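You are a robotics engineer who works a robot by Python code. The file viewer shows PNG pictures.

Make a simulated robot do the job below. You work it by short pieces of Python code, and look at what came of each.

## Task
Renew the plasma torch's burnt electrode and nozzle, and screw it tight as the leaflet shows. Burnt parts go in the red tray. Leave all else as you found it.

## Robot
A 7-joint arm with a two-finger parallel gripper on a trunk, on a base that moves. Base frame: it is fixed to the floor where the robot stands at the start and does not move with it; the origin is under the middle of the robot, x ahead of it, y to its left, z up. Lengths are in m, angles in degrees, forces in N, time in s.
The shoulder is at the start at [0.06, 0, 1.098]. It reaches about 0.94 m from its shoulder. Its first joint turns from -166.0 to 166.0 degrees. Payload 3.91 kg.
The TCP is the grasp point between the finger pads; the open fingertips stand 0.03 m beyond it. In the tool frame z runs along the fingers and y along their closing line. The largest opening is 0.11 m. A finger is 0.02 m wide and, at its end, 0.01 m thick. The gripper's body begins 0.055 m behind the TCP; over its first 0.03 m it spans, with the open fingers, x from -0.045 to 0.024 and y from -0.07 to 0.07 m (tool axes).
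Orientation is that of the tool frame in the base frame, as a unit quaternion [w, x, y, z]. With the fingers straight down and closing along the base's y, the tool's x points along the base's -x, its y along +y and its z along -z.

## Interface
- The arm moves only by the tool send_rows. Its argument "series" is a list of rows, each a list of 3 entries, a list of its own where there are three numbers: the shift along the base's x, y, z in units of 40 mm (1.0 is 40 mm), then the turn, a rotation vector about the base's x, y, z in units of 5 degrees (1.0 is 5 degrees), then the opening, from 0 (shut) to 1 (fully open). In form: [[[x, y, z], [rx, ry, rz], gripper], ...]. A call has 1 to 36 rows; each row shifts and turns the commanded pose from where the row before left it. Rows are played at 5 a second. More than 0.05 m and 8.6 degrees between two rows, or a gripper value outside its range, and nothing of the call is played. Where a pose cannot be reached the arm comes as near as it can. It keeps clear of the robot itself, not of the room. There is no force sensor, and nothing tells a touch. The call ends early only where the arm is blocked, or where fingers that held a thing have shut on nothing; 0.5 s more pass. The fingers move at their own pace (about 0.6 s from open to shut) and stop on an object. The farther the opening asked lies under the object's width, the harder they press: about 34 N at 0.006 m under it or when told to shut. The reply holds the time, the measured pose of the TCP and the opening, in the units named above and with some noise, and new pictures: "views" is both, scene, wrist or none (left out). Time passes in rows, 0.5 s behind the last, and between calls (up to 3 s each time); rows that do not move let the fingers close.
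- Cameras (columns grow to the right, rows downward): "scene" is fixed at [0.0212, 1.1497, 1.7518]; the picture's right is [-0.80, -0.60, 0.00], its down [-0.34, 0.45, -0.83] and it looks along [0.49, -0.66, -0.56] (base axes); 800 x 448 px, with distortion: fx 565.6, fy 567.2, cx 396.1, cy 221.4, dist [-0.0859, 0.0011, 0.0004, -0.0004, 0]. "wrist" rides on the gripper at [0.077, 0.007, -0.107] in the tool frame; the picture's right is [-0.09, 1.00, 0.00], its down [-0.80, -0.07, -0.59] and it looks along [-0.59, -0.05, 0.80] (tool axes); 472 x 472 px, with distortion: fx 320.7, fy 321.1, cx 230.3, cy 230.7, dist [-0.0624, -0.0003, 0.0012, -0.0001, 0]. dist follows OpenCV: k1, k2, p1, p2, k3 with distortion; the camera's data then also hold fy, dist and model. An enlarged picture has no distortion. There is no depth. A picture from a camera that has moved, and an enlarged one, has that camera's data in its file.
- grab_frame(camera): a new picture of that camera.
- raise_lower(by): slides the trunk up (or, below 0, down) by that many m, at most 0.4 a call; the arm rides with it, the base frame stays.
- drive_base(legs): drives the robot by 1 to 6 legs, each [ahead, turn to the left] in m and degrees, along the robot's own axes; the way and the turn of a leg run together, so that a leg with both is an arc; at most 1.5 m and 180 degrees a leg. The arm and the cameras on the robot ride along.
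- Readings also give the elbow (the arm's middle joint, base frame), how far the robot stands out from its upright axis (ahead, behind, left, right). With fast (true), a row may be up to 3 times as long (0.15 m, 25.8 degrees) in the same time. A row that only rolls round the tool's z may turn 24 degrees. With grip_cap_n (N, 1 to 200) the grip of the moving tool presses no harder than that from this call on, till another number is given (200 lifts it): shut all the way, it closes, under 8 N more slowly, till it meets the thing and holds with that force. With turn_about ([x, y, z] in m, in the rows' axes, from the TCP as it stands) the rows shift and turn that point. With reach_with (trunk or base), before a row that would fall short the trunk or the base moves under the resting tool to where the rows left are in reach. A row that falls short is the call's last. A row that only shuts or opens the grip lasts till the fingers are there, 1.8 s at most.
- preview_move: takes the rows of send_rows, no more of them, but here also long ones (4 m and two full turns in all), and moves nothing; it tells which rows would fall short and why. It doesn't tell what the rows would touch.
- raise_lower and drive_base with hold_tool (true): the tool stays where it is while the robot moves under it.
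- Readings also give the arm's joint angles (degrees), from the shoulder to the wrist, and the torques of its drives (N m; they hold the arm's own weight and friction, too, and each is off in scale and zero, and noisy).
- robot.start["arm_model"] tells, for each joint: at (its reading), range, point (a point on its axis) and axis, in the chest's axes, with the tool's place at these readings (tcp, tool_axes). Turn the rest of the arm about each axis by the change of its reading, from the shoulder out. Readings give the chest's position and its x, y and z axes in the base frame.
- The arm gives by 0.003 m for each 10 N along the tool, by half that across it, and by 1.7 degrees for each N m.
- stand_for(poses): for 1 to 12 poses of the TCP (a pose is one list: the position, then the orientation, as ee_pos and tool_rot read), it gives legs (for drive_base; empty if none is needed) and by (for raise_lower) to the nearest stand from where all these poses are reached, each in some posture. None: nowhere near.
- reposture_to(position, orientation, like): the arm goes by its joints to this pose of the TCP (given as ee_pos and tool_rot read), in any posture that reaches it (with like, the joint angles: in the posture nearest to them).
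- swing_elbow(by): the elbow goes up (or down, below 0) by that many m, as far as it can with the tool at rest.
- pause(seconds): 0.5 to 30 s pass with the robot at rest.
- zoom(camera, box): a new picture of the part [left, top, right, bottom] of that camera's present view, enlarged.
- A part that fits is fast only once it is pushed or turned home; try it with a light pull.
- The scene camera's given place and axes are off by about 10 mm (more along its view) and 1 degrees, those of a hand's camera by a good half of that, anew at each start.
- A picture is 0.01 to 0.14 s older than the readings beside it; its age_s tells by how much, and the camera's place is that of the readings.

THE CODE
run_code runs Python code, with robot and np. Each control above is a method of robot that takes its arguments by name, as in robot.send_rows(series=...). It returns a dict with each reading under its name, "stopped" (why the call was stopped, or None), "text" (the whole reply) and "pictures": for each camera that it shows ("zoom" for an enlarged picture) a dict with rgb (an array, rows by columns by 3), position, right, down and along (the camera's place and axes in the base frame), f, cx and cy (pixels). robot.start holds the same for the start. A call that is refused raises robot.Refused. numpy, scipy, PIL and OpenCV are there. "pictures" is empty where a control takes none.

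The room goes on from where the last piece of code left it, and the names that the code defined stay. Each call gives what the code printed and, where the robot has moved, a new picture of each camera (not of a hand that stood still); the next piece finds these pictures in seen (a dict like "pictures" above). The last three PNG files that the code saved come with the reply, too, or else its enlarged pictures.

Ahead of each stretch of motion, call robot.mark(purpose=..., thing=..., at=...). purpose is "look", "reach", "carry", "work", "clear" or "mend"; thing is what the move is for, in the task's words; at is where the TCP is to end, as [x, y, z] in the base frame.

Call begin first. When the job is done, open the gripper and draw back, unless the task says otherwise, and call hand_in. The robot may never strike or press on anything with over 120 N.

Request:
begin()

```text
The code runs in /workdir/runs/start0.
clock: 0.0
ee_pos: [0.4103, -0.0264, 1.2295]
tool_rot: [0.0, -0.001, 1.0, 0.0]
gripper_width: 0.1099
joint angles: [13.9, -5.3, 8.9, 108.8, 0.9, 76.5, -5.2]
joint torques: [-0.44, -7.05, -0.01, -11.41, -0.07, -0.03, -0.03]
elbow: [0.0607, 0.0044, 1.4819]
trunk travel left (down, up): [-0.543, 0.067]
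robot x, y, heading: [-0.0044, -0.0033, -0.0]
stands out: [0.456, 0.25, 0.258, 0.258]
chest position: [-0.0, -0.0004, 1.098]
chest axes: [[1.0, 0.0, 0.0], [0.0, 1.0, -0.0001], [0.0, 0.0001, 1.0]]
at 0 s; pictures: scene, wrist
```

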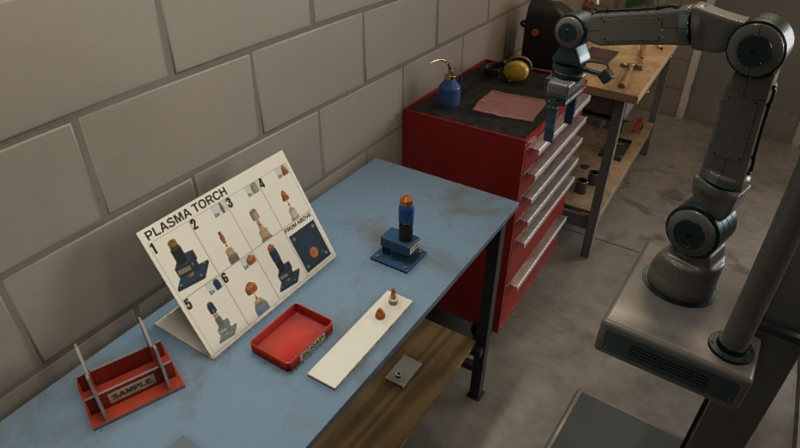

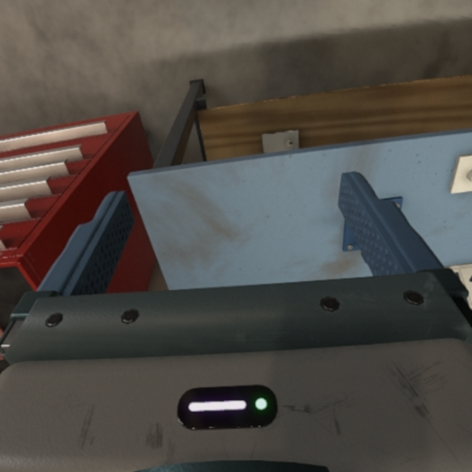

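```python
from PIL import Image
import cv2
def save(p,name):
    Image.fromarray(np.asarray(p['rgb']).astype(np.uint8)).save(name)
Z={}
for n,b in [('leaf',[130,140,350,365]),('torch',[350,180,450,280]),('parts',[345,270,425,350])]:
    r=robot.zoom(camera='scene',box=b)
    p=r['pictures']['zoom']; Z[n]=p
    print({k:v for k,v in p.items() if k!='rgb'},p['rgb'].shape)
    save(p,n+'.png')
print(r['text'])
print(robot.start.keys())
print(robot.start['arm_model'])
```

```text
{'position': array([0.0212, 1.1497, 1.7518]), 'right': array([-0.803, -0.596,  0.   ]), 'down': array([-0.335 ,  0.4513, -0.8271]), 'along': array([ 0.493 , -0.6642, -0.562 ]), 'f': 1102.6, 'cx': 710.9, 'cy': 161.7, 'age_s': 0.09} (448, 800, 3)
{'position': array([0.0212, 1.1497, 1.7518]), 'right': array([-0.803, -0.596,  0.   ]), 'down': array([-0.335 ,  0.4513, -0.8271]), 'along': array([ 0.493 , -0.6642, -0.562 ]), 'f': 2535.4, 'cx': 382.4, 'cy': 185.4, 'age_s': 0.09} (448, 800, 3)
{'position': array([0.0212, 1.1497, 1.7518]), 'right': array([-0.803, -0.596,  0.   ]), 'down': array([-0.335 ,  0.4513, -0.8271]), 'along': array([ 0.493 , -0.6642, -0.562 ]), 'f': 3154.1, 'cx': 462.1, 'cy': -270.6, 'age_s': 0.09} (448, 800, 3)
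5.58 times; it has an f, cx and cy of its own
dict_keys(['stopped', 'text', 'clock', 'ee_pos', 'tool_rot', 'gripper_width', 'joint angles', 'joint torques', 'elbow', 'trunk travel left (down, up)', 'robot x, y, heading', 'stands out', 'chest position', 'chest axes', 'pictures', 'arm_model'])
{'at': [13.95, -5.34, 8.92, 108.81, 0.85, 76.47, -5.23], 'range': [[-164.0, 164.0], [-84.0, 118.0], [-147.0, 147.0], [2.0, 147.0], [-164.0, 164.0], [-115.0, 115.0], [-172.0, 172.0]], 'point': [[0.06, -0.0001, -0.1599], [0.06, -0.0001, 0.0001], [0.0497, 0.0025, 0.1136], [0.0632, 0.0051, 0.3819], [0.1805, -0.0051, 0.3924], [0.4109, -0.0263, 0.3367], [0.4109, -0.0263, 0.2667]], 'axis': [[0.0, 0.0001, -1.0], [0.241, 0.9705, 0.0001], [-0.0903, 0.0224, 0.9957], [0.0883, 0.996, -0.0144], [0.9681, -0.0892, -0.234], [0.0918, 0.9958, 0.0001], [0.0, 0.0001, -1.0]], 'slides': [False, False, False, False, False, False, False], 'tcp': [0.4109, -0.0263, 0.1317], 'tool_axes': [[-1.0, 0.0005, 0.0], [0.0005, 1.0, 0.0001], [0.0, 0.0001, -1.0]]}
at 0 s; pictures: leaf.png, torch.png, parts.png
```

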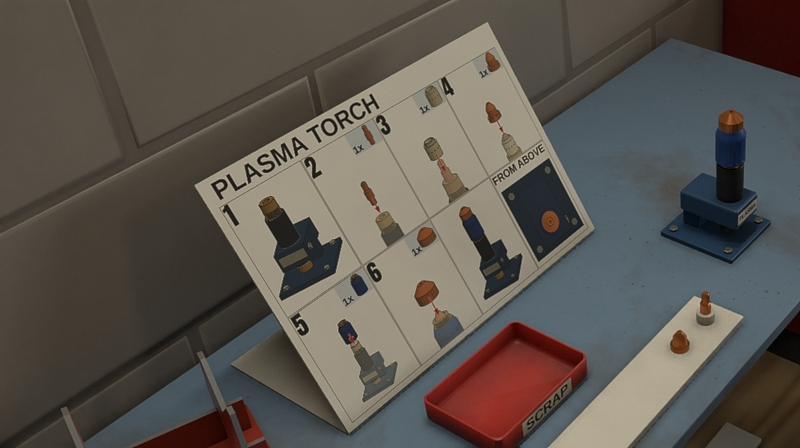

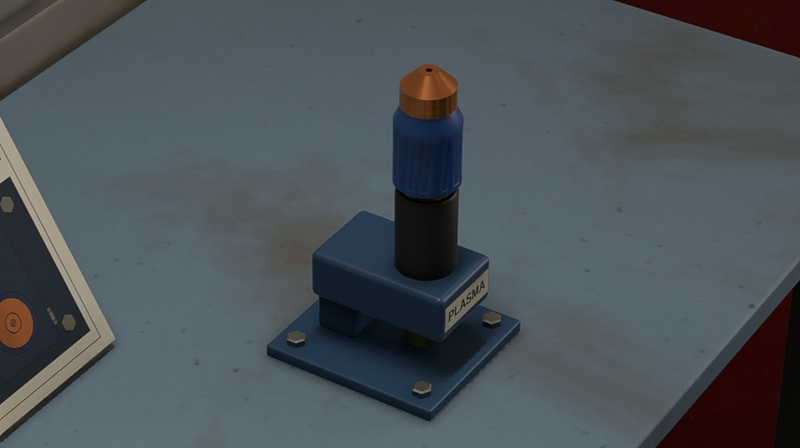

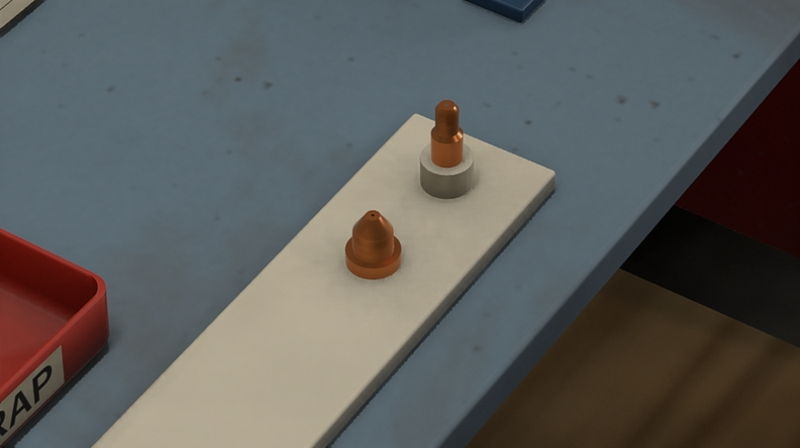

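```python
for n,b in [('l1',[140,190,250,300]),('l2',[220,155,310,250]),('l3',[180,250,280,355])]:
    r=robot.zoom(camera='scene',box=b)
    p=r['pictures']['zoom']; Z[n]=p
    save(p,n+'.png')
```

```text
at 0 s; pictures: l1.png, l2.png, l3.png
```

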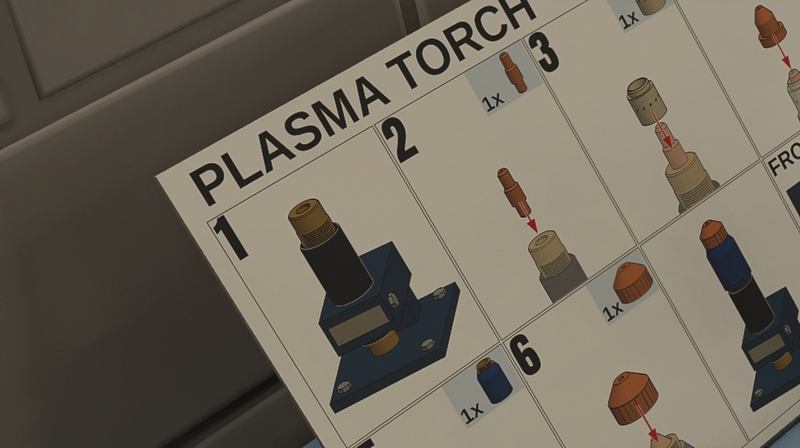

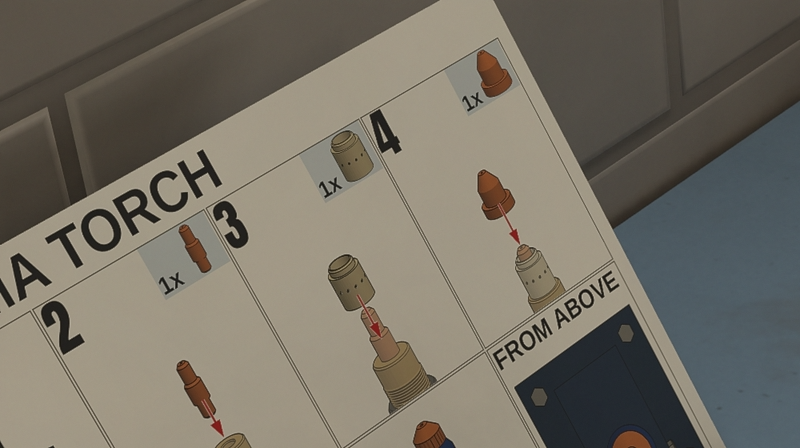

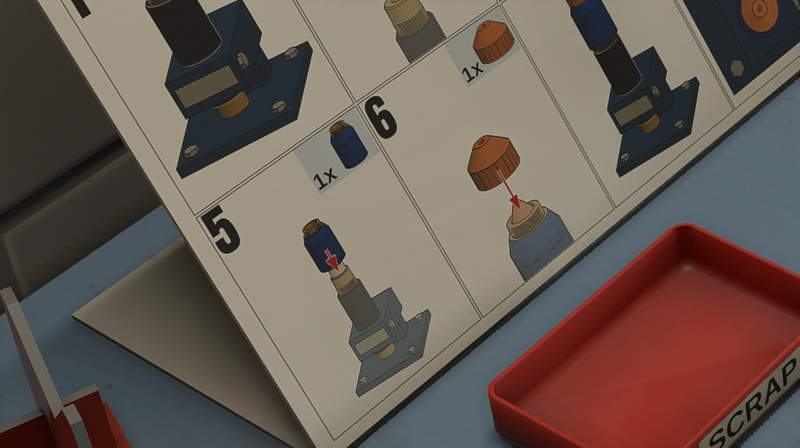

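```python
def zoom(cam,box,name=None):
    r=robot.zoom(camera=cam,box=[float(x) for x in box])
    p=r['pictures']['zoom']
    if name: save(p,name+'.png'); Z[name]=p
    return p
p=zoom('scene',[200,190,280,250],'l1')
p=zoom('scene',[255,200,335,295],'l2')
p=zoom('scene',[375,190,435,275],'t2')
print(p['f'],p['cx'],p['cy'])
```

```text
2986.4 352.7 165.3
at 0 s; pictures: l1.png, l2.png, t2.png
```

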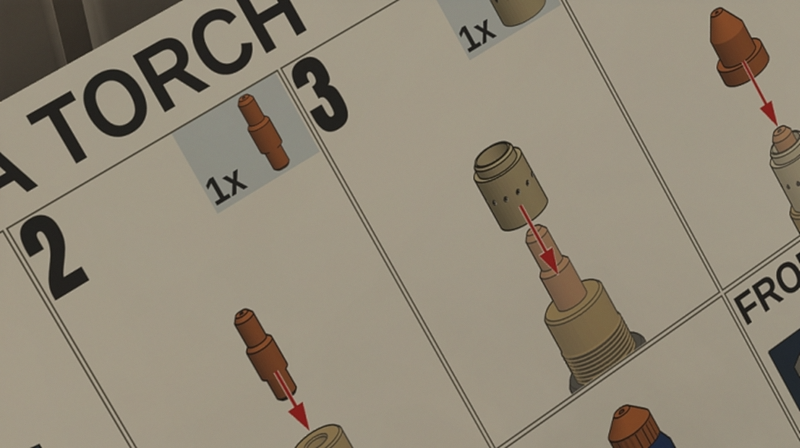

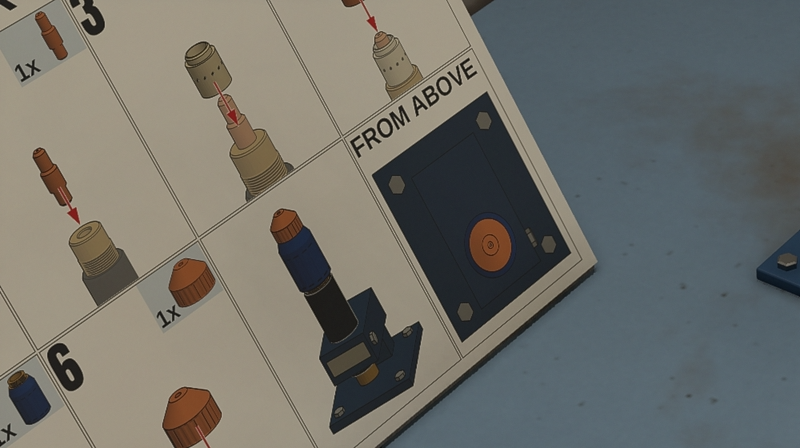

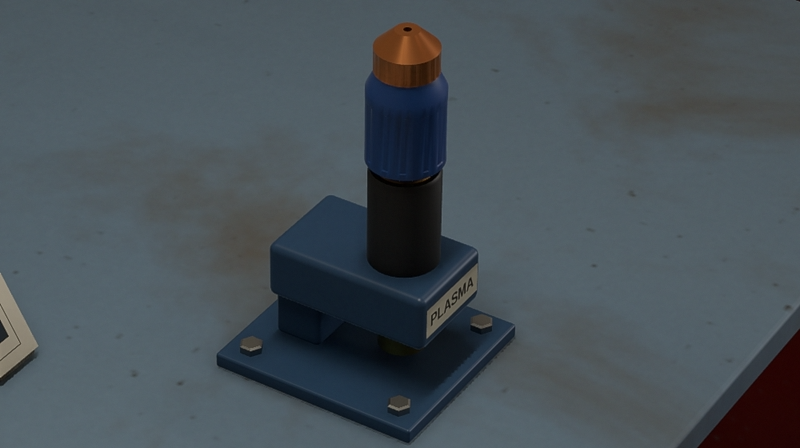

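```python
from scipy.spatial.transform import Rotation as Rot
S0=robot.start['pictures']['scene']; W0=robot.start['pictures']['wrist']
for p in (S0,W0): print({k:v for k,v in p.items() if k!='rgb'})
def ray(p,u,v):
    f=p['f']; fy=p.get('fy',f)
    if 'dist' in p and p['dist'] is not None:
        K=np.array([[f,0,p['cx']],[0,fy,p['cy']],[0,0,1.]])
        x,y=cv2.undistortPoints(np.array([[[u,v]]],float),K,np.array(p['dist'],float))[0,0]
    else:
        x=(u-p['cx'])/f; y=(v-p['cy'])/fy
    d=x*np.array(p['right'])+y*np.array(p['down'])+np.array(p['along'])
    return np.array(p['position'],float), d/np.linalg.norm(d)
def proj(p,X):
    X=np.atleast_2d(np.array(X,float))-np.array(p['position'])
    c=np.stack([X@np.array(p['right']),X@np.array(p['down']),X@np.array(p['along'])],1)
    f=p['f']; fy=p.get('fy',f)
    K=np.array([[f,0,p['cx']],[0,fy,p['cy']],[0,0,1.]])
    d=np.array(p['dist'],float) if 'dist' in p and p['dist'] is not None else np.zeros(5)
    return cv2.projectPoints(c,np.zeros(3),np.zeros(3),K,d)[0][:,0].squeeze()
def tri(rays):
    A=np.zeros((3,3));b=np.zeros(3)
    for o,d in rays:
        M=np.eye(3)-np.outer(d,d);A+=M;b+=M@o
    X=np.linalg.solve(A,b)
    return X,[np.linalg.norm(np.cross(X-o,d)) for o,d in rays]
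def onz(p,u,v,z):
    o,d=ray(p,u,v); return o+d*(z-o[2])/d[2]
np.set_printoptions(precision=4,suppress=True,linewidth=150)
print(tri([ray(S0,519,202),ray(W0,128,174)]))
zoom('wrist',[330,130,472,272],'w1')
zoom('wrist',[90,130,190,230],'w2')
zoom('scene',[490,50,620,220],'s2')
```

```text
{'position': array([0.0212, 1.1497, 1.7518]), 'right': array([-0.803, -0.596,  0.   ]), 'down': array([-0.335 ,  0.4513, -0.8271]), 'along': array([ 0.493 , -0.6642, -0.562 ]), 'f': 565.6, 'cx': 396.1, 'cy': 221.4, 'fy': 567.2, 'dist': array([-0.0859,  0.0011,  0.0004, -0.0004,  0.    ]), 'model': 'radial', 'age_s': 0.09}
{'position': array([ 0.3341, -0.0186,  1.3354]), 'right': array([8.870e-02, 9.961e-01, 2.000e-04]), 'down': array([ 0.8007, -0.0714,  0.5947]), 'along': array([ 0.5925, -0.0526, -0.8039]), 'f': 320.7, 'cx': 230.3, 'cy': 230.7, 'fy': 321.1, 'dist': array([-0.0624, -0.0003,  0.0012, -0.0001,  0.    ]), 'model': 'radial', 'age_s': 0.11}
(array([ 0.5659, -0.2095,  0.8538]), [np.float64(0.008169635075140812), np.float64(0.008169635075140695)])
at 0 s; pictures: w1.png, w2.png, s2.png
```

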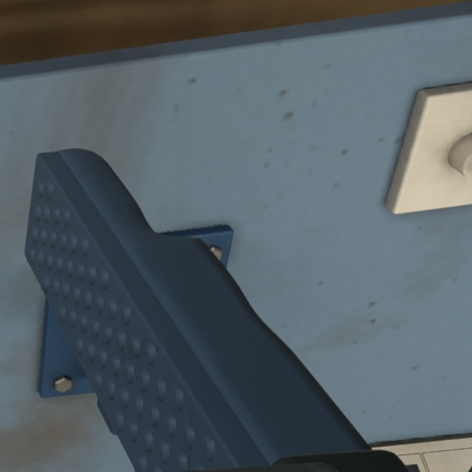

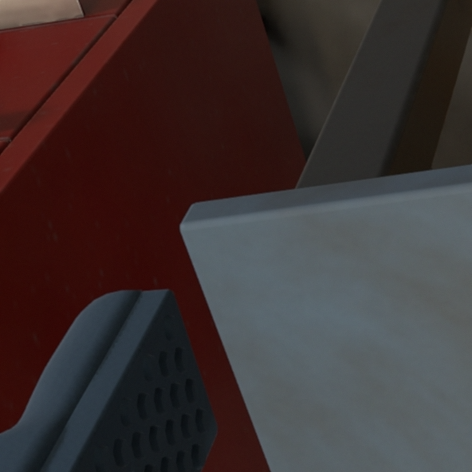

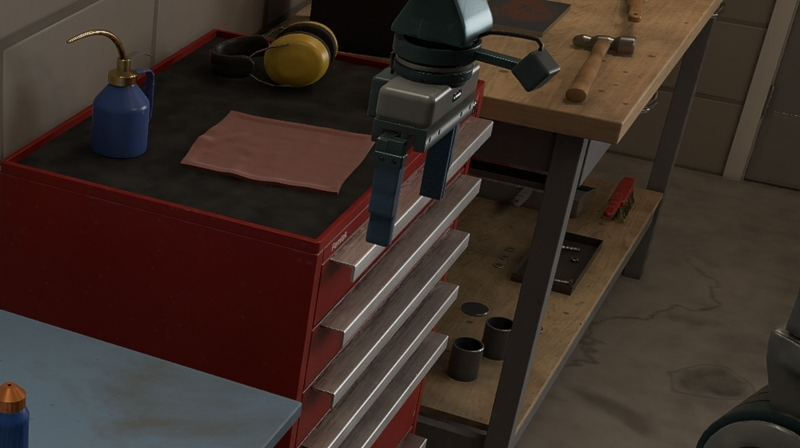

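```python
print('strip near corner',tri([ray(Z['parts'],555,173),ray(Z['w1'],424,95)]))
print('strip far corner',tri([ray(Z['parts'],416,114),ray(Z['w1'],394,213)]))
print('table corner',tri([ray(Z['s2'],301,403),ray(Z['w2'],180,227)]))
for nm,(p,u,v) in dict(b1=(Z['t2'],251,343),b2=(Z['t2'],399,403),b3=(Z['t2'],481,321),wb1=(Z['w1'],63,384),wb2=(Z['w1'],215,252)).items():
    print(nm,onz(p,u,v,0.865))
for nm,(p,u,v) in dict(d1=(Z['parts'],621,100),d2=(Z['parts'],657,108),w1=(Z['w1'],289,115),w2=(Z['w1'],283,93),el=(Z['parts'],446,183),noz=(Z['parts'],373,262),s3=(S0,308,374),s4=(S0,335,388),tray=(S0,293,343),leaf1=(S0,213,358),leaf2=(S0,336,257)).items():
    print(nm,onz(p,u,v,0.853))
# fingers in scene
ee=np.array(robot.start['ee_pos'])
print(proj(Z['s2'],[ee+[0,0.06,-0.03],ee+[0,-0.06,-0.03]]))
print(proj(W0,[ee+[-0.01,0.055,-0.03],ee+[0.01,0.055,-0.03],ee+[-0.01,-0.055,-0.03],ee+[0.01,-0.055,-0.03]]))
print(proj(Z['w1'],[ee+[-0.01,0.055,-0.03],ee+[0.01,0.055,-0.03]]),proj(Z['w2'],[ee+[-0.01,-0.055,-0.03],ee+[0.01,-0.055,-0.03]]))
```

```text
strip near corner (array([0.5724, 0.3373, 0.8589]), [np.float64(0.003866922064655764), np.float64(0.0038669220646558268)])
strip far corner (array([0.6409, 0.3438, 0.8604]), [np.float64(0.003447497143781114), np.float64(0.0034474971437808586)])
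table corner (array([ 0.571 , -0.2143,  0.8492]), [np.float64(0.005036533938274226), np.float64(0.005036533938274187)])
b1 [0.7472 0.2544 0.865 ]
b2 [0.6623 0.2492 0.865 ]
b3 [0.6675 0.1733 0.865 ]
wb1 [0.7399 0.1756 0.865 ]
wb2 [0.6506 0.2474 0.865 ]
d1 [0.5846 0.2754 0.853 ]
d2 [0.5692 0.2705 0.853 ]
w1 [0.5762 0.2737 0.853 ]
w2 [0.5635 0.2674 0.853 ]
el [0.6137 0.3627 0.853 ]
noz [0.6093 0.4181 0.853 ]
s3 [0.625  0.6373 0.853 ]
s4 [0.5572 0.631  0.853 ]
tray [0.7107 0.5944 0.853 ]
leaf1 [0.8151 0.728  0.853 ]
leaf2 [0.8371 0.3117 0.853 ]
[[396.7394 243.4674]
 [450.6904 196.2611]]
[[345.0645 162.9786]
 [340.3746 200.1479]
 [111.7242 181.9246]
 [123.3995 216.4918]]
[[ 48.2287 122.2284]
 [ 32.4804 238.276 ]] [[106.6987 246.9173]
 [162.5198 407.4537]]
at 0 s; pictures: none, as the robot has not moved
```

```python
q0=[0,0,1,0]
poses=[[0.69,0.21,1.0]+q0,[0.69,0.21,1.12]+q0,[0.61,0.365,0.9]+q0,[0.605,0.42,0.89]+q0,[0.595,0.57,0.9]+q0,[0.71,0.60,0.89]+q0,[0.71,0.6,1.0]+q0]
print(robot.stand_for(poses=poses)['text'])
print(proj(S0,[[0.25,0.258,0.3],[0.25,-0.258,0.3],[0.25,0.258,0],[0.4,0.45,0],[0.16,0.45,0.5],[0.4,0.45,0.4]]))
for uv in [(478,398),(580,391),(500,335)]:
    print([onz(S0,*uv,z) for z in (0,0.3,0.4)])
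zoom('scene',[400,224,800,448],'s3')
```

```text
legs: [[0.0, 45.0], [0.3182, 0.0], [0.0, -45.0]]
by: 0.0
[[522.3    484.2643]
 [591.6237 367.7539]
 [508.7541 536.8111]
 [433.7658 559.0793]
 [531.534  520.8346]
 [440.3766 487.5282]]
[array([ 0.5968, -0.149 ,  0.    ]), array([0.4982, 0.0734, 0.3   ]), array([0.4654, 0.1476, 0.4   ])]
[array([ 0.2911, -0.4095,  0.    ]), array([ 0.2448, -0.1425,  0.3   ]), array([ 0.2294, -0.0535,  0.4   ])]
[array([ 0.6871, -0.4933,  0.    ]), array([ 0.5731, -0.212 ,  0.3   ]), array([ 0.5351, -0.1182,  0.4   ])]
at 0 s; pictures: scene, wrist, s3.png
```

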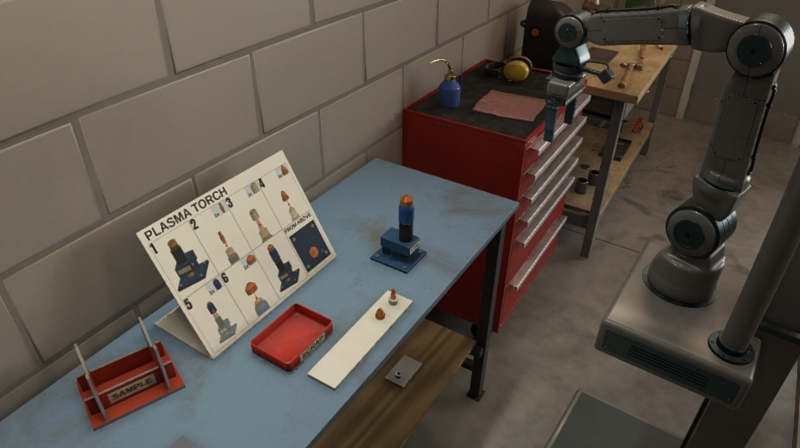

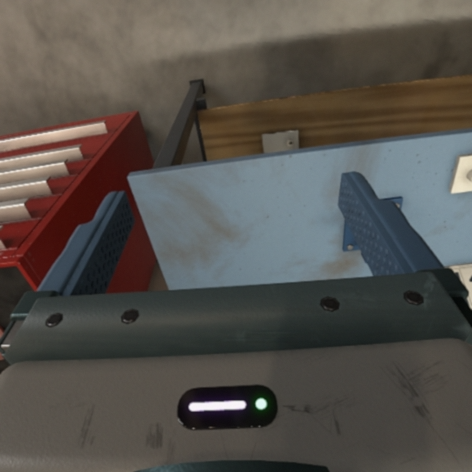

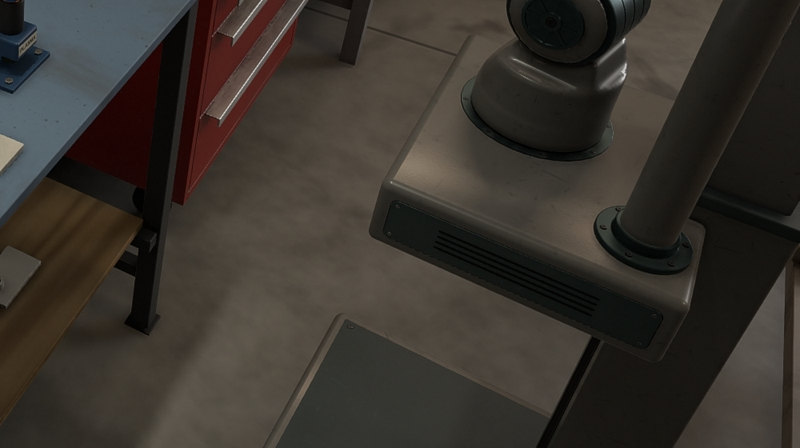

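```python
LOG=[]
def show(r):
    print('t',r['clock'],'pos',np.array(r['ee_pos']),'rot',np.array(r['tool_rot']),'w',r['gripper_width'],'stopped',r['stopped'])
    print(' q',r['joint angles'],'tau',r['joint torques'])
robot.mark(purpose='reach',thing='plasma torch',at=[0.53,0.40,1.23])
r=robot.drive_base(legs=[[0.03,80],[0.25,-50]])
print(r['text']); LAST=r; LOG.append(r)
```

```text
clock: 6.2
ee_pos: [0.5301, 0.3957, 1.2301]
tool_rot: [0.0, -0.255, 0.967, 0.0]
gripper_width: 0.1099
joint angles: [13.9, -5.3, 8.9, 108.7, 0.9, 76.5, -5.3]
joint torques: [-0.4, -7.04, -0.03, -11.05, -0.14, -0.15, 0.01]
elbow: [0.2143, 0.2542, 1.481]
trunk travel left (down, up): [-0.543, 0.067]
robot x, y, heading: [0.1612, 0.2139, 29.6]
stands out: [0.456, 0.259, 0.258, 0.258]
chest position: [0.1614, 0.2161, 1.0975]
chest axes: [[0.8696, 0.4938, 0.0004], [-0.4938, 0.8696, -0.0002], [-0.0005, 0.0, 1.0]]
at 6 s; pictures: scene, wrist
```

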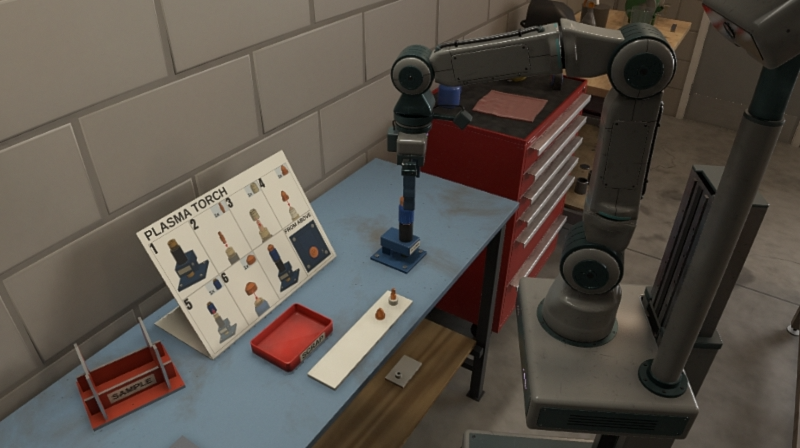

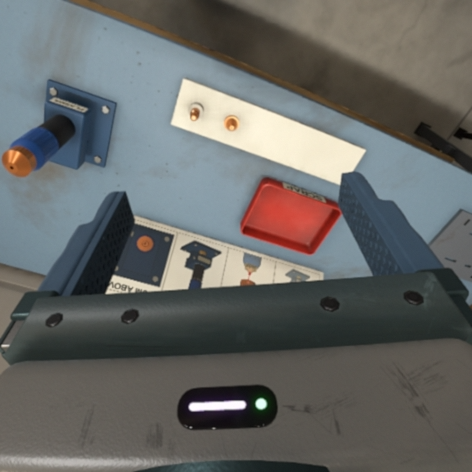

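```python
W1=seen['wrist']; R1=r
p=zoom('wrist',[0,65,125,190],'a_torch')
print({k:v for k,v in p.items() if k!='rgb'})
p=zoom('wrist',[165,65,255,155],'a_parts')
print({k:v for k,v in p.items() if k!='rgb'})
p=zoom('wrist',[230,120,380,270],'a_tray')
print({k:v for k,v in p.items() if k!='rgb'})
```

```text
{'position': array([0.4596, 0.3633, 1.337 ]), 'right': array([-0.4144,  0.9101, -0.0007]), 'down': array([0.7314, 0.3334, 0.5948]), 'along': array([ 0.5416,  0.246 , -0.8039]), 'f': 1098.0, 'cx': 835.5, 'cy': 607.0, 'age_s': 0.096}
{'position': array([0.4596, 0.3633, 1.337 ]), 'right': array([-0.4144,  0.9101, -0.0007]), 'down': array([0.7314, 0.3334, 0.5948]), 'along': array([ 0.5416,  0.246 , -0.8039]), 'f': 1622.0, 'cx': 340.8, 'cy': 856.0, 'age_s': 0.096}
{'position': array([0.4596, 0.3633, 1.337 ]), 'right': array([-0.4144,  0.9101, -0.0007]), 'down': array([0.7314, 0.3334, 0.5948]), 'along': array([ 0.5416,  0.246 , -0.8039]), 'f': 985.9, 'cx': 0.7, 'cy': 349.0, 'age_s': 0.096}
at 6 s; pictures: a_torch.png, a_parts.png, a_tray.png
```

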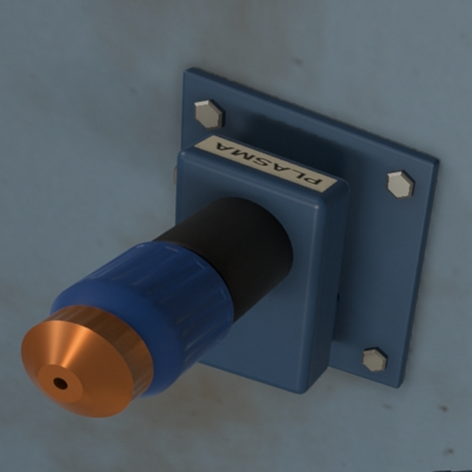

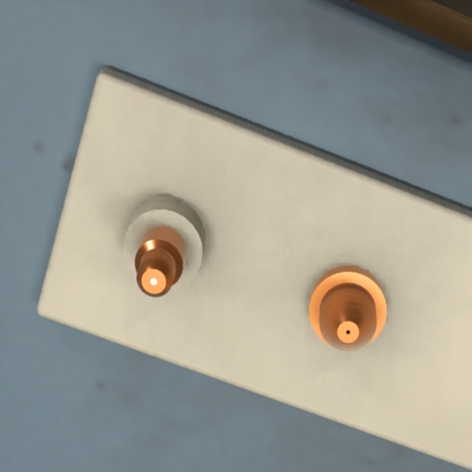

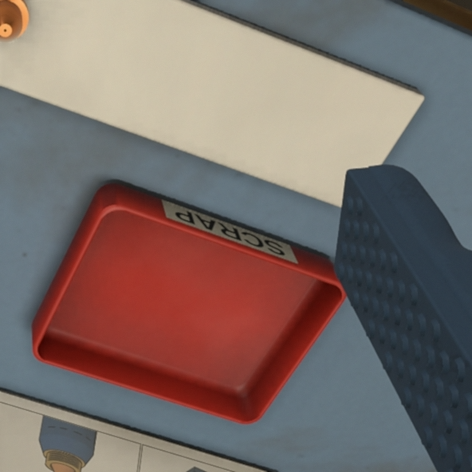

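```python
from scipy.optimize import least_squares
def Rq(q): return Rot.from_quat([q[1],q[2],q[3],q[0]]).as_matrix()
def camR(p):
    M=np.stack([p['right'],p['down'],p['along']],1); U,_,Vt=np.linalg.svd(M); return U@Vt
for rr,w in ((robot.start,W0),(R1,W1),(R1,Z['a_torch']),(robot.start,Z['w1'])):
    Rt=Rq(rr['tool_rot']); print(Rt.T@(w['position']-np.array(rr['ee_pos']))); print((Rt.T@camR(w)).T)
for i in range(3):
    g=robot.grab_frame(camera='wrist'); print(g.keys(), g['pictures']['wrist']['position'],g['pictures']['wrist']['right'])
print(g['text'])
```

```text
[ 0.0762  0.008  -0.1059]
[[-0.0907  0.9959 -0.0002]
 [-0.8006 -0.073  -0.5948]
 [-0.5923 -0.0538  0.8039]]
[ 0.0773  0.0066 -0.1069]
[[-0.0883  0.9961  0.0007]
 [-0.8007 -0.0706 -0.5948]
 [-0.5925 -0.0531  0.8039]]
[ 0.0773  0.0066 -0.1069]
[[-0.0883  0.9961  0.0007]
 [-0.8007 -0.0706 -0.5948]
 [-0.5925 -0.0531  0.8039]]
[ 0.0762  0.008  -0.1059]
[[-0.0907  0.9959 -0.0002]
 [-0.8006 -0.073  -0.5948]
 [-0.5923 -0.0538  0.8039]]
dict_keys(['stopped', 'text', 'taken', 'pictures']) [0.4596 0.3633 1.337 ] [-0.4144  0.9101 -0.0007]
dict_keys(['stopped', 'text', 'taken', 'pictures']) [0.4596 0.3633 1.337 ] [-0.4144  0.9101 -0.0007]
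dict_keys(['stopped', 'text', 'taken', 'pictures']) [0.4596 0.3633 1.337 ] [-0.4144  0.9101 -0.0007]
taken
at 6 s; pictures: none, as the robot has not moved
```

```python
Rm0=np.array([[-0.0883,0.9961,0.0003],[-0.8007,-0.0708,-0.5948],[-0.5925,-0.0528,0.8039]]).T
U,_,Vt=np.linalg.svd(Rm0);Rm0=U@Vt
tm0=np.array([0.077,0.007,-0.107])
def toolpose(w):
    Rt=camR(w)@Rm0.T; return w['position']-Rt@tm0,Rt
def isw(p): return abs(p['position'][2]-1.7518)>1e-3
CAL=dict(w=np.zeros(6),s=np.zeros(6))
def corr(p,c=None,extra=None):
    if c is None: c=CAL['w'] if isw(p) else CAL['s']
    Rc=camR(p); q={k:v for k,v in p.items()}
    q['position']=p['position']+Rc@c[:3]
    if extra is not None: q['position']=q['position']+extra
    R2=Rc@Rot.from_rotvec(c[3:]).as_matrix()
    q['right'],q['down'],q['along']=R2.T
    return q
OBS=[] # (point, picname, u, v, sigma)
def ob(pic,sig=1.5,**kw):
    for k,(u,v) in kw.items(): OBS.append((k,pic,u,v,sig))
ob('parts',sn=(555,173),sf=(416,114),eltip=(447.5,102),noztip=(373,213),d1=(621,100),d2=(657,108))
ob('t2',b1=(251,343),b2=(399.5,402.5),b3=(481,321),tip=(407.5,29.5))
ob('w1',sn=(424,95),sf=(394,213),d1=(289,115),d2=(283,93),sig=2)
ob('s2',tc=(301,403)); ob('w2',tc=(180,227),sig=2)
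ob('a_torch',tip=(60,383),b3=(207,114),b2=(399.5,184.5),b1=(374,360))
ob('a_parts',sn=(101,70),sf=(38,314),eltip=(153.5,281.5),noztip=(348,332))
Z['S0']=S0
ob('S0',s3=(307.5,373.5),s4=(335,387.5),sig=0.7)
ob('a_tray',s4=(424,97))
FING=[('w1',38,154,1,1),('w1',25,253,-1,1),('w2',172,290,1,-1),('w2',216,432,-1,-1)]
def BA(verbose=True,extra_res=None):
    names=sorted({o[0] for o in OBS if sum(1 for x in OBS if x[0]==o[0])>1})
    obs=[o for o in OBS if o[0] in names]
    X0=np.array([tri([ray(corr(Z[o[1]]),o[2],o[3]) for o in obs if o[0]==n])[0] for n in names])
    keys=sorted({tuple(Z[o[1]]['position']) for o in obs if isw(Z[o[1]])})
    nX=len(names)*3
    def res(x):
        cw,cs,hx=x[:6],x[6:12],x[12]; X=x[13:13+nX].reshape(-1,3); E=x[13+nX:].reshape(-1,3)
        out=[];cache={}
        for n,pic,u,v,s in obs:
            if pic not in cache:
                p=Z[pic]
                cache[pic]=corr(p,cw,E[keys.index(tuple(p['position']))]) if isw(p) else corr(p,cs)
            out+=list((proj(cache[pic],X[names.index(n)])-[u,v])/s)
        for pic,u,v,sx,sy in FING:
            t,Rt=toolpose(Z[pic]); out+=list((proj(corr(Z[pic],cw),t+Rt@[sx*hx,sy*0.055,0.03])-[u,v])/5)
        out+=list(cw[:3]/0.005)+list(cw[3:]/0.01)+list(cs[:3]/0.012)+list(cs[3:]/0.017)+[(hx-0.009)/0.002]+list(E.ravel()/0.0005)
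        if extra_res: out+=list(extra_res(dict(zip(names,X)),cw,cs))
        return np.array(out)
    x0=np.r_[CAL['w'],CAL['s'],0.009,X0.ravel(),np.zeros(len(keys)*3)]
    s=least_squares(res,x0,x_scale=0.001)
    x=s.x; CAL['w']=x[:6];CAL['s']=x[6:12]
    sd=np.sqrt(np.diag(np.linalg.inv(s.jac.T@s.jac)))
    P=dict(zip(names,x[13:13+nX].reshape(-1,3)))
    if verbose:
        print('w',x[:6],sd[:6]);print('s',x[6:12],'hx',x[12],'cost',s.cost)
        for i,n in enumerate(names): print(n,P[n],sd[13+3*i:16+3*i])
        for i,o in enumerate(obs):
            if np.abs(s.fun[2*i:2*i+2]).max()>1.5: print('res',o,s.fun[2*i:2*i+2])
        print('fing',s.fun[2*len(obs):2*len(obs)+8]*5); print('E',x[13+nX:].reshape(-1,3))
    return P
P=BA()
```

```text
w [-0.0025 -0.0021 -0.0098  0.0028  0.0033  0.0031] [0.0014 0.0013 0.0011 0.0072 0.0073 0.0023]
s [-0.0003  0.0005  0.0014 -0.0009  0.0104  0.0033] hx 0.009456716485443458 cost 5.949069482261185
b1 [0.73   0.2525 0.8695] [0.0047 0.0039 0.0049]
b2 [0.6462 0.2476 0.8696] [0.0038 0.0035 0.0044]
b3 [0.6511 0.1713 0.8685] [0.0042 0.0047 0.0054]
d1 [0.5688 0.2754 0.8584] [0.0032 0.0025 0.0033]
d2 [0.5549 0.2691 0.8571] [0.0032 0.0025 0.0033]
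eltip [0.5927 0.3688 0.9107] [0.0029 0.002  0.0032]
noztip [0.589  0.4235 0.8933] [0.003  0.002  0.0034]
s4 [0.5398 0.6335 0.8687] [0.0031 0.0021 0.0044]
sf [0.629  0.3426 0.8675] [0.0034 0.0025 0.0036]
sn [0.5604 0.3373 0.866 ] [0.003  0.0023 0.0035]
tc [ 0.5564 -0.2137  0.8545] [0.0056 0.0049 0.0072]
tip [0.6704 0.2108 1.048 ] [0.0039 0.0033 0.0039]
fing [ 1.3644  0.8756  1.1226  2.4163 -1.614  -0.2497 -0.225  -2.2756]
E [[-0.  0.  0.]
 [ 0. -0. -0.]]
at 6 s; pictures: none, as the robot has not moved
```

```python
Rdown=np.diag([-1.,1,-1])
def yaw_of(Rt): 
    M=Rt@Rdown.T; return np.degrees(np.arctan2(M[1,0],M[0,0]))
def state(r=None):
    r=r or LAST
    Rt=Rq(r['tool_rot'])
    print('t',r['clock'],'pos',np.array(r['ee_pos']),'cmd',CMD['p'],'yaw %.1f cmd %.1f'%(yaw_of(Rt),CMD['yaw']),'z-axis',Rt[:,2],'w',r['gripper_width'],'stopped',r['stopped'])
    print('  q',r['joint angles'],'tau',r['joint torques'],'chest',r['chest position'])
    if 'wrist' in r['pictures']:
        t,Rt=toolpose(r['pictures']['wrist']); print('  from cam',t,Rt[:,2],'%.1f'%yaw_of(Rt))
CMD=dict(p=np.array([0.5301,0.3957,1.2301]),yaw=29.6,g=1.0)
def send(pts,views='both',**kw):
    """pts: list of absolute (x,y,z,yaw,g)"""
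    global LAST
    rows=[];prev=np.r_[CMD['p'],CMD['yaw']]
    for q in pts:
        q=np.array(q,float); d=q[:4]-prev; prev=q[:4]
        rows.append([[float(v) for v in d[:3]/0.04],[0.,0.,float(d[3]/5)],float(np.clip(q[4],0,1))])
    r=robot.send_rows(series=rows,views=views,**kw)
    CMD['p']=prev[:3].copy();CMD['yaw']=float(prev[3]);CMD['g']=float(pts[-1][4])
    LAST=r;LOG.append(dict({k:v for k,v in r.items() if k!='pictures'},cmd=np.r_[CMD['p'],CMD['yaw'],CMD['g']]))
    state(r)
    if r['stopped']: print(r['text'])
    return r
def cur(): return np.r_[CMD['p'],CMD['yaw'],CMD['g']]
def line(to,n,frm=None,ease=0.0):
    a=cur() if frm is None else np.array(frm,float); b=np.array(to,float)
    s=np.arange(1,n+1)/n; s=(1-ease)*s+ease*(1-np.cos(np.pi*s))/2
    return [a+(b-a)*t for t in s]
def zat(p,u,v,xy):
    o,d=ray(corr(p),u,v); t=np.dot(np.array(xy)-o[:2],d[:2])/np.dot(d[:2],d[:2]); return o+t*d
T=P['tip']
for nm,uv in dict(shield_cyl_top=(407,48),shield_bot=(406,70),cap_sh=(406,92),cap_bot=(405,160),body_bot=(404,257)).items(): print(nm,zat(Z['t2'],*uv,T[:2]))
robot.mark(purpose='reach',thing='torch retaining cap',at=[0.670,0.211,1.015])
r=send(line([0.61,0.29,1.17,-70,0.85],12))
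```

```text
shield_cyl_top [0.6705 0.2108 1.0382]
shield_bot [0.6707 0.211  1.0265]
cap_sh [0.6706 0.2109 1.0146]
cap_bot [0.6706 0.2109 0.9773]
body_bot [0.6704 0.2107 0.922 ]
t 9.2 pos [0.6117 0.2907 1.1698] cmd [0.61 0.29 1.17] yaw -70.0 cmd -70.0 z-axis [-0.0005  0.0028 -1.    ] w 0.0932 stopped None
  q [23.2, 4.0, -0.1, 108.5, 0.2, 67.5, 76.3] tau [-0.67, -10.21, 0.33, -10.77, -0.11, -0.1, -0.08] chest [0.1614, 0.2162, 1.0973]
  from cam [0.6124 0.292  1.1695] [-0.0004  0.003  -1.    ] -70.0
at 9 s; pictures: scene, wrist
```

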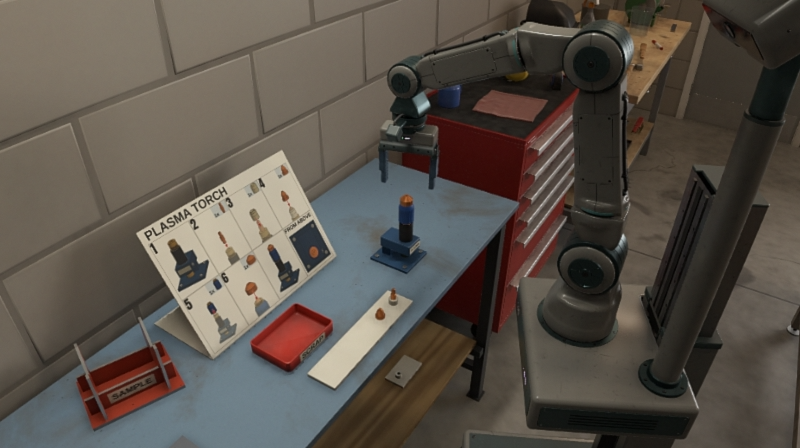

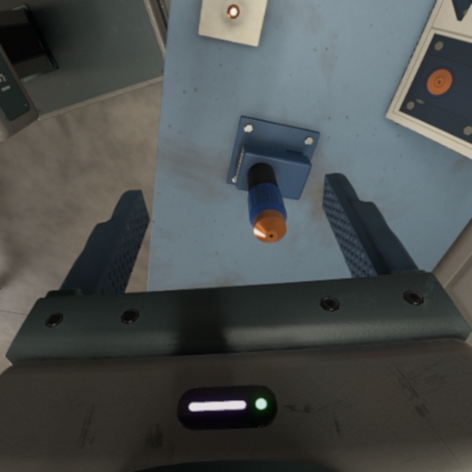

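```python
R2=r
zoom('wrist',[200,110,340,250],'b_torch')
zoom('wrist',[185,0,285,100],'b_parts')
zoom('scene',[360,130,460,230],'b_s')
print(Z['b_torch']['position'],r['pictures']['wrist']['position'],seen['wrist']['position'])
print(toolpose(Z['b_torch']))
```

```text
[0.5927 0.3664 1.2767] [0.5927 0.3664 1.2767] [0.5927 0.3664 1.2767]
(array([0.6124, 0.292 , 1.1695]), array([[-0.3421,  0.9397, -0.0004],
       [ 0.9397,  0.3421,  0.003 ],
       [ 0.0029,  0.0007, -1.    ]]))
at 9 s; pictures: b_torch.png, b_parts.png, b_s.png
```

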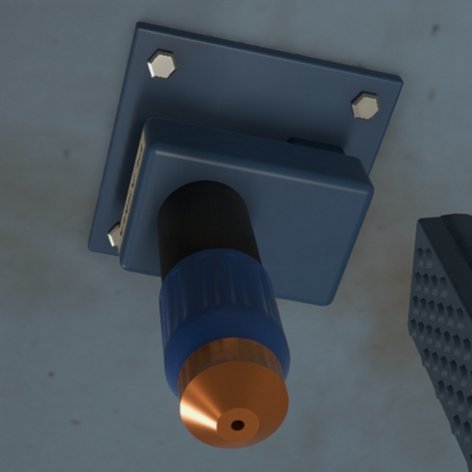

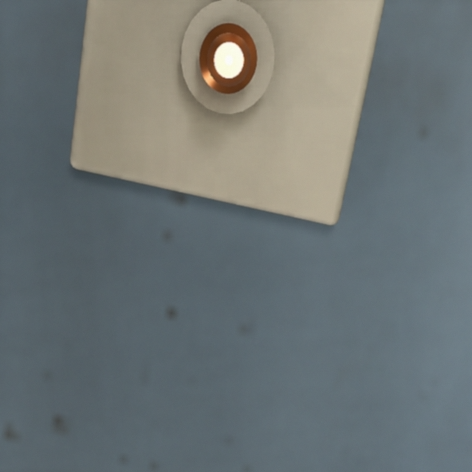

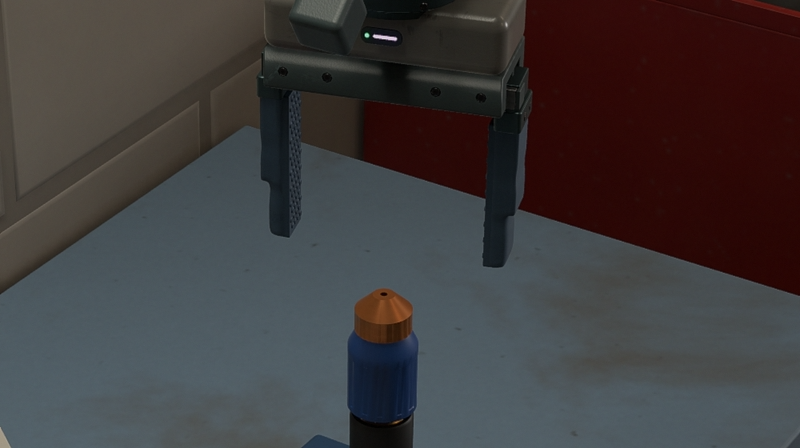

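```python
ob('b_torch',tip=(237.3,425.5),b2=(161.5,65),b1=(366,106))
ob('b_parts',eltip=(228.7,60),sn=(71,166),sf=(336,225),d1=(60,424),d2=(10,433),sig=2)
ob('b_s',tip=(383.7,294))
FING+= []
P=BA()
t,Rt=toolpose(Z['b_torch'])
for sy in (1,-1):
    print(proj(corr(Z['b_s']),[t+Rt@[sx*0.0095,sy*(0.0466+o),0.03] for sx in (1,-1) for o in (0,0.01)]))
```

```text
w [-0.0016 -0.002  -0.0095  0.0029 -0.002   0.0031] [0.0006 0.0005 0.001  0.0022 0.0018 0.0017]
s [-0.0034  0.003   0.0016  0.0008  0.0127  0.0037] hx 0.009433140682434008 cost 8.337566841219397
b1 [0.7311 0.2508 0.868 ] [0.0012 0.001  0.0024]
b2 [0.6471 0.2459 0.8681] [0.0008 0.0009 0.0021]
b3 [0.6524 0.1687 0.8664] [0.0014 0.0016 0.003 ]
d1 [0.5702 0.2733 0.8563] [0.0006 0.0007 0.0016]
d2 [0.5565 0.267  0.8549] [0.0007 0.0007 0.0016]
eltip [0.5939 0.3677 0.909 ] [0.0006 0.0005 0.0017]
noztip [0.5902 0.4225 0.8916] [0.0008 0.0007 0.0019]
s4 [0.5415 0.6328 0.8665] [0.0011 0.0015 0.0027]
sf [0.6304 0.3408 0.8653] [0.0006 0.0006 0.0017]
sn [0.5615 0.3358 0.8639] [0.0006 0.0005 0.0016]
tc [ 0.5565 -0.2162  0.8536] [0.0026 0.0024 0.0051]
tip [0.6716 0.2091 1.0466] [0.0011 0.0012 0.0017]
fing [ 2.4814  0.1993  2.5156  1.9106 -1.7366 -0.2297  0.0314 -2.5527]
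E [[ 0.     -0.0001  0.    ]
 [ 0.0001  0.0001 -0.0002]
 [-0.0001  0.      0.0002]]
[[288.7621 235.3697]
 [268.7008 232.3982]
 [300.1283 216.3975]
 [280.2948 213.4975]]
[[479.3717 263.6024]
 [500.2221 266.6907]
 [488.5283 243.9445]
 [509.132  246.9571]]
at 9 s; pictures: none, as the robot has not moved
```

```python
r=send(line([0.6716,0.2091,1.095,-165,0.6],12))
R3=r
zoom('wrist',[130,60,340,270],'c_torch')
zoom('scene',[360,140,460,240],'c_s')
print(proj(corr(Z['c_torch']),[P[k] for k in ('tip','b1','b2','b3')]))
```

```text
t 12.2 pos [0.6735 0.2094 1.0944] cmd [0.6716 0.2091 1.095 ] yaw -164.9 cmd -165.0 z-axis [-0.004  -0.0005 -1.    ] w 0.065 stopped None
  q [21.8, 17.0, -14.8, 105.1, 5.0, 58.7, 156.1] tau [-0.45, -13.68, -0.73, -10.11, -0.12, -0.12, -0.08] chest [0.1614, 0.216, 1.0973]
  from cam [0.6739 0.21   1.0935] [-0.004   0.0005 -1.    ] -164.9
[[234.1554 287.5744]
 [155.5001 -68.7431]
 [145.7367 139.451 ]
 [305.4687 155.1043]]
at 12 s; pictures: scene, wrist, c_torch.png, c_s.png
```

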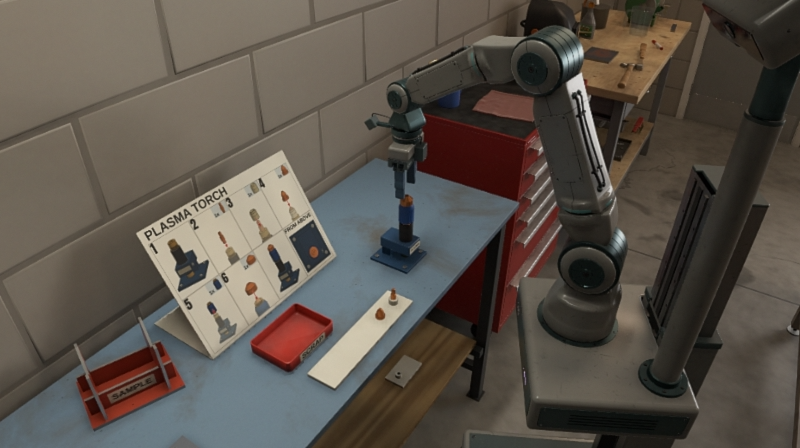

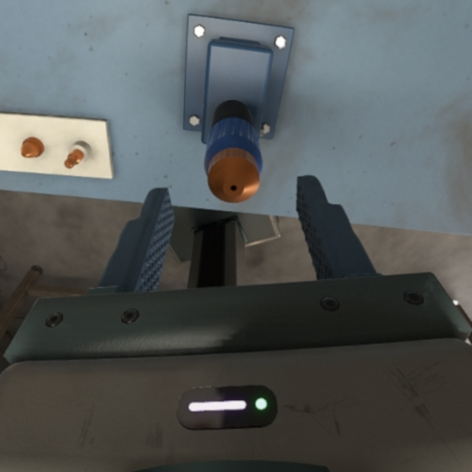

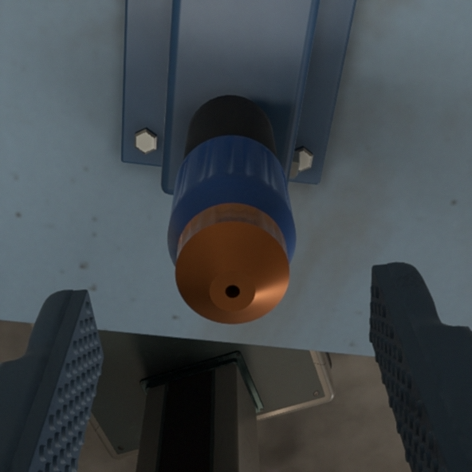

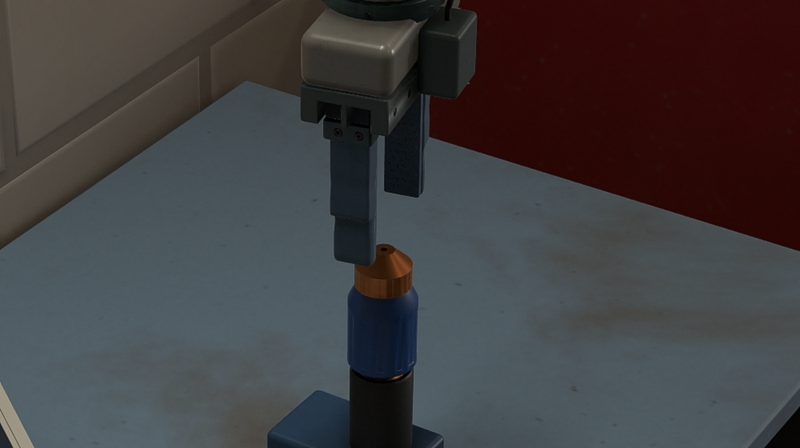

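```python
zoom('wrist',[5,95,125,215],'c_parts')
zoom('wrist',[170,0,310,140],'c_base')
print(proj(corr(Z['c_parts']),[P[k] for k in ('eltip','noztip','sn','sf')]))
print(proj(corr(Z['c_base']),[P[k] for k in ('b1','b2','b3')]))
```

```text
[[250.9473 278.705 ]
 [ 79.5222 233.9383]
 [423.5488 325.8742]
 [393.2381 114.4598]]
[[102.9323 104.7914]
 [ 88.831  405.4864]
 [319.5323 428.0946]]
at 12 s; pictures: c_parts.png, c_base.png
```

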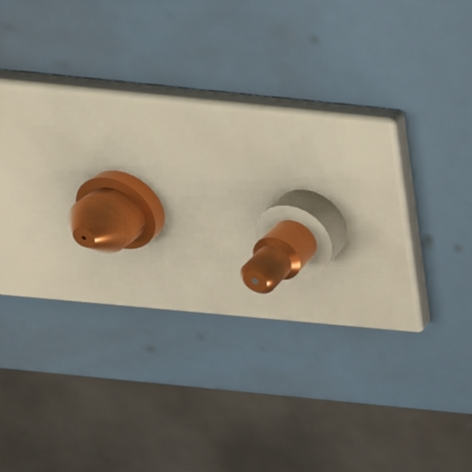

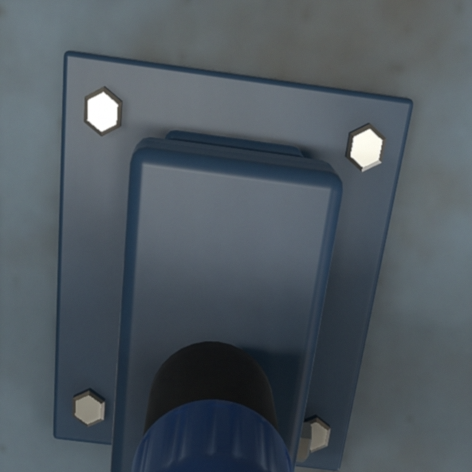

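```python
ob('c_torch',tip=(232.5,291.3),sig=1)
ob('c_parts',eltip=(255,281),noztip=(83.5,238.3),sig=1.5)
ob('c_parts',sn=(423,331),sf=(396,119),sig=2.5)
ob('c_base',b1=(102.3,111),b2=(89,409.5))
P=BA()
t,Rt=toolpose(Z['c_torch'])
print(proj(corr(Z['c_torch']),[t+Rt@[sx*0.0094,sy*0.033,0.03] for sy in (1,-1) for sx in (1,-1)]))
print('tip in tool',Rt.T@(P['tip']-t))
for sy in (1,-1):
    print(proj(corr(Z['c_s']),[t+Rt@[sx*0.0095,sy*(0.033+o),0.03] for sx in (1,-1) for o in (0,0.01)]))
T=P['tip']
for nm,uv in dict(shield_cyl_top=(407,48),shield_bot=(406,70),cap_sh=(406,92),cap_bot=(405,160),body_bot=(404,257)).items(): print(nm,zat(Z['t2'],*uv,T[:2]))
zoom('scene',[385,188,429,232],'ref_s');
```

```text
w [-0.0015 -0.0018 -0.0095  0.0042 -0.0025  0.003 ] [0.0005 0.0005 0.0009 0.0019 0.0014 0.0016]
s [-0.0037  0.0042  0.0008  0.0017  0.0131  0.0031] hx 0.009434819186064956 cost 10.768593269133047
b1 [0.7303 0.2509 0.8684] [0.0005 0.0005 0.0014]
b2 [0.6465 0.2459 0.8683] [0.0004 0.0005 0.0014]
b3 [0.6518 0.1686 0.8666] [0.0012 0.0013 0.0025]
d1 [0.5696 0.2733 0.8564] [0.0006 0.0006 0.0014]
d2 [0.556  0.2669 0.8549] [0.0006 0.0006 0.0014]
eltip [0.5935 0.3675 0.9084] [0.0004 0.0004 0.0012]
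noztip [0.5896 0.4222 0.8914] [0.0005 0.0005 0.0012]
s4 [0.541  0.6327 0.8661] [0.001  0.0013 0.0022]
sf [0.6299 0.3407 0.8652] [0.0005 0.0005 0.0013]
sn [0.5609 0.3358 0.8642] [0.0005 0.0004 0.0013]
tc [ 0.5555 -0.2159  0.8546] [0.0022 0.0021 0.0043]
tip [0.671  0.2094 1.047 ] [0.0005 0.0005 0.0008]
fing [ 2.1896  0.2906  2.3164  2.0449 -1.487  -0.1406  0.222  -2.4293]
E [[ 0.      0.      0.0001]
 [-0.      0.0003 -0.0003]
 [-0.0004 -0.0004  0.0001]
 [ 0.0004  0.0001  0.0001]]
[[374.4649 266.0206]
 [371.8848 336.2316]
 [ 86.7274 289.8122]
 [102.6049 357.0287]]
tip in tool [-0.0028 -0.0001  0.0465]
[[383.3465 188.9267]
 [389.6406 180.2701]
 [416.748  195.2795]
 [422.8775 186.5513]]
[[339.9342 248.6341]
 [333.0585 258.0906]
 [374.4628 255.4912]
 [367.7643 265.0294]]
shield_cyl_top [0.671  0.2094 1.0371]
shield_bot [0.6712 0.2095 1.0254]
cap_sh [0.6711 0.2094 1.0135]
cap_bot [0.671  0.2094 0.9762]
body_bot [0.6707 0.2092 0.9209]
at 12 s; pictures: ref_s.png
```

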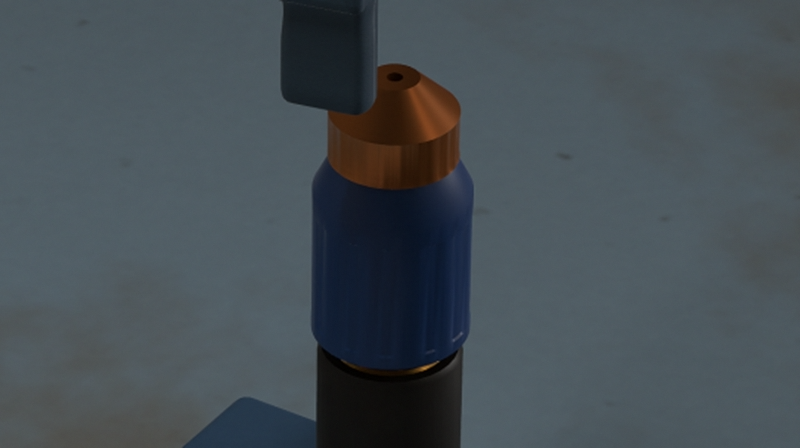

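```python
TX,TY=0.6710,0.2094
CMD['p']=np.array([0.6736,0.2097,1.094])
robot.mark(purpose='reach',thing='torch retaining cap',at=[TX,TY,1.012])
pts=line([TX,TY,1.06,-168,0.55],2)
pts+=line([TX,TY,1.012,-170,0.46],4,frm=pts[-1])
r=send(pts)
zoom('wrist',[110,90,360,340],'d_torch')
zoom('scene',[370,170,450,250],'d_s');
```

```text
t 13.9 pos [0.6704 0.2087 1.013 ] cmd [0.671  0.2094 1.012 ] yaw -170.0 cmd -170.0 z-axis [-0.0043  0.0036 -1.    ] w 0.0502 stopped None
  q [23.7, 23.1, -12.8, 111.4, 7.2, 46.4, 159.0] tau [-0.22, -14.65, -0.97, -9.44, -0.07, -0.01, -0.07] chest [0.1612, 0.2161, 1.097]
  from cam [0.67   0.2084 1.0111] [-0.0016  0.0025 -1.    ] -169.9
at 14 s; pictures: scene, wrist, d_torch.png, d_s.png
```

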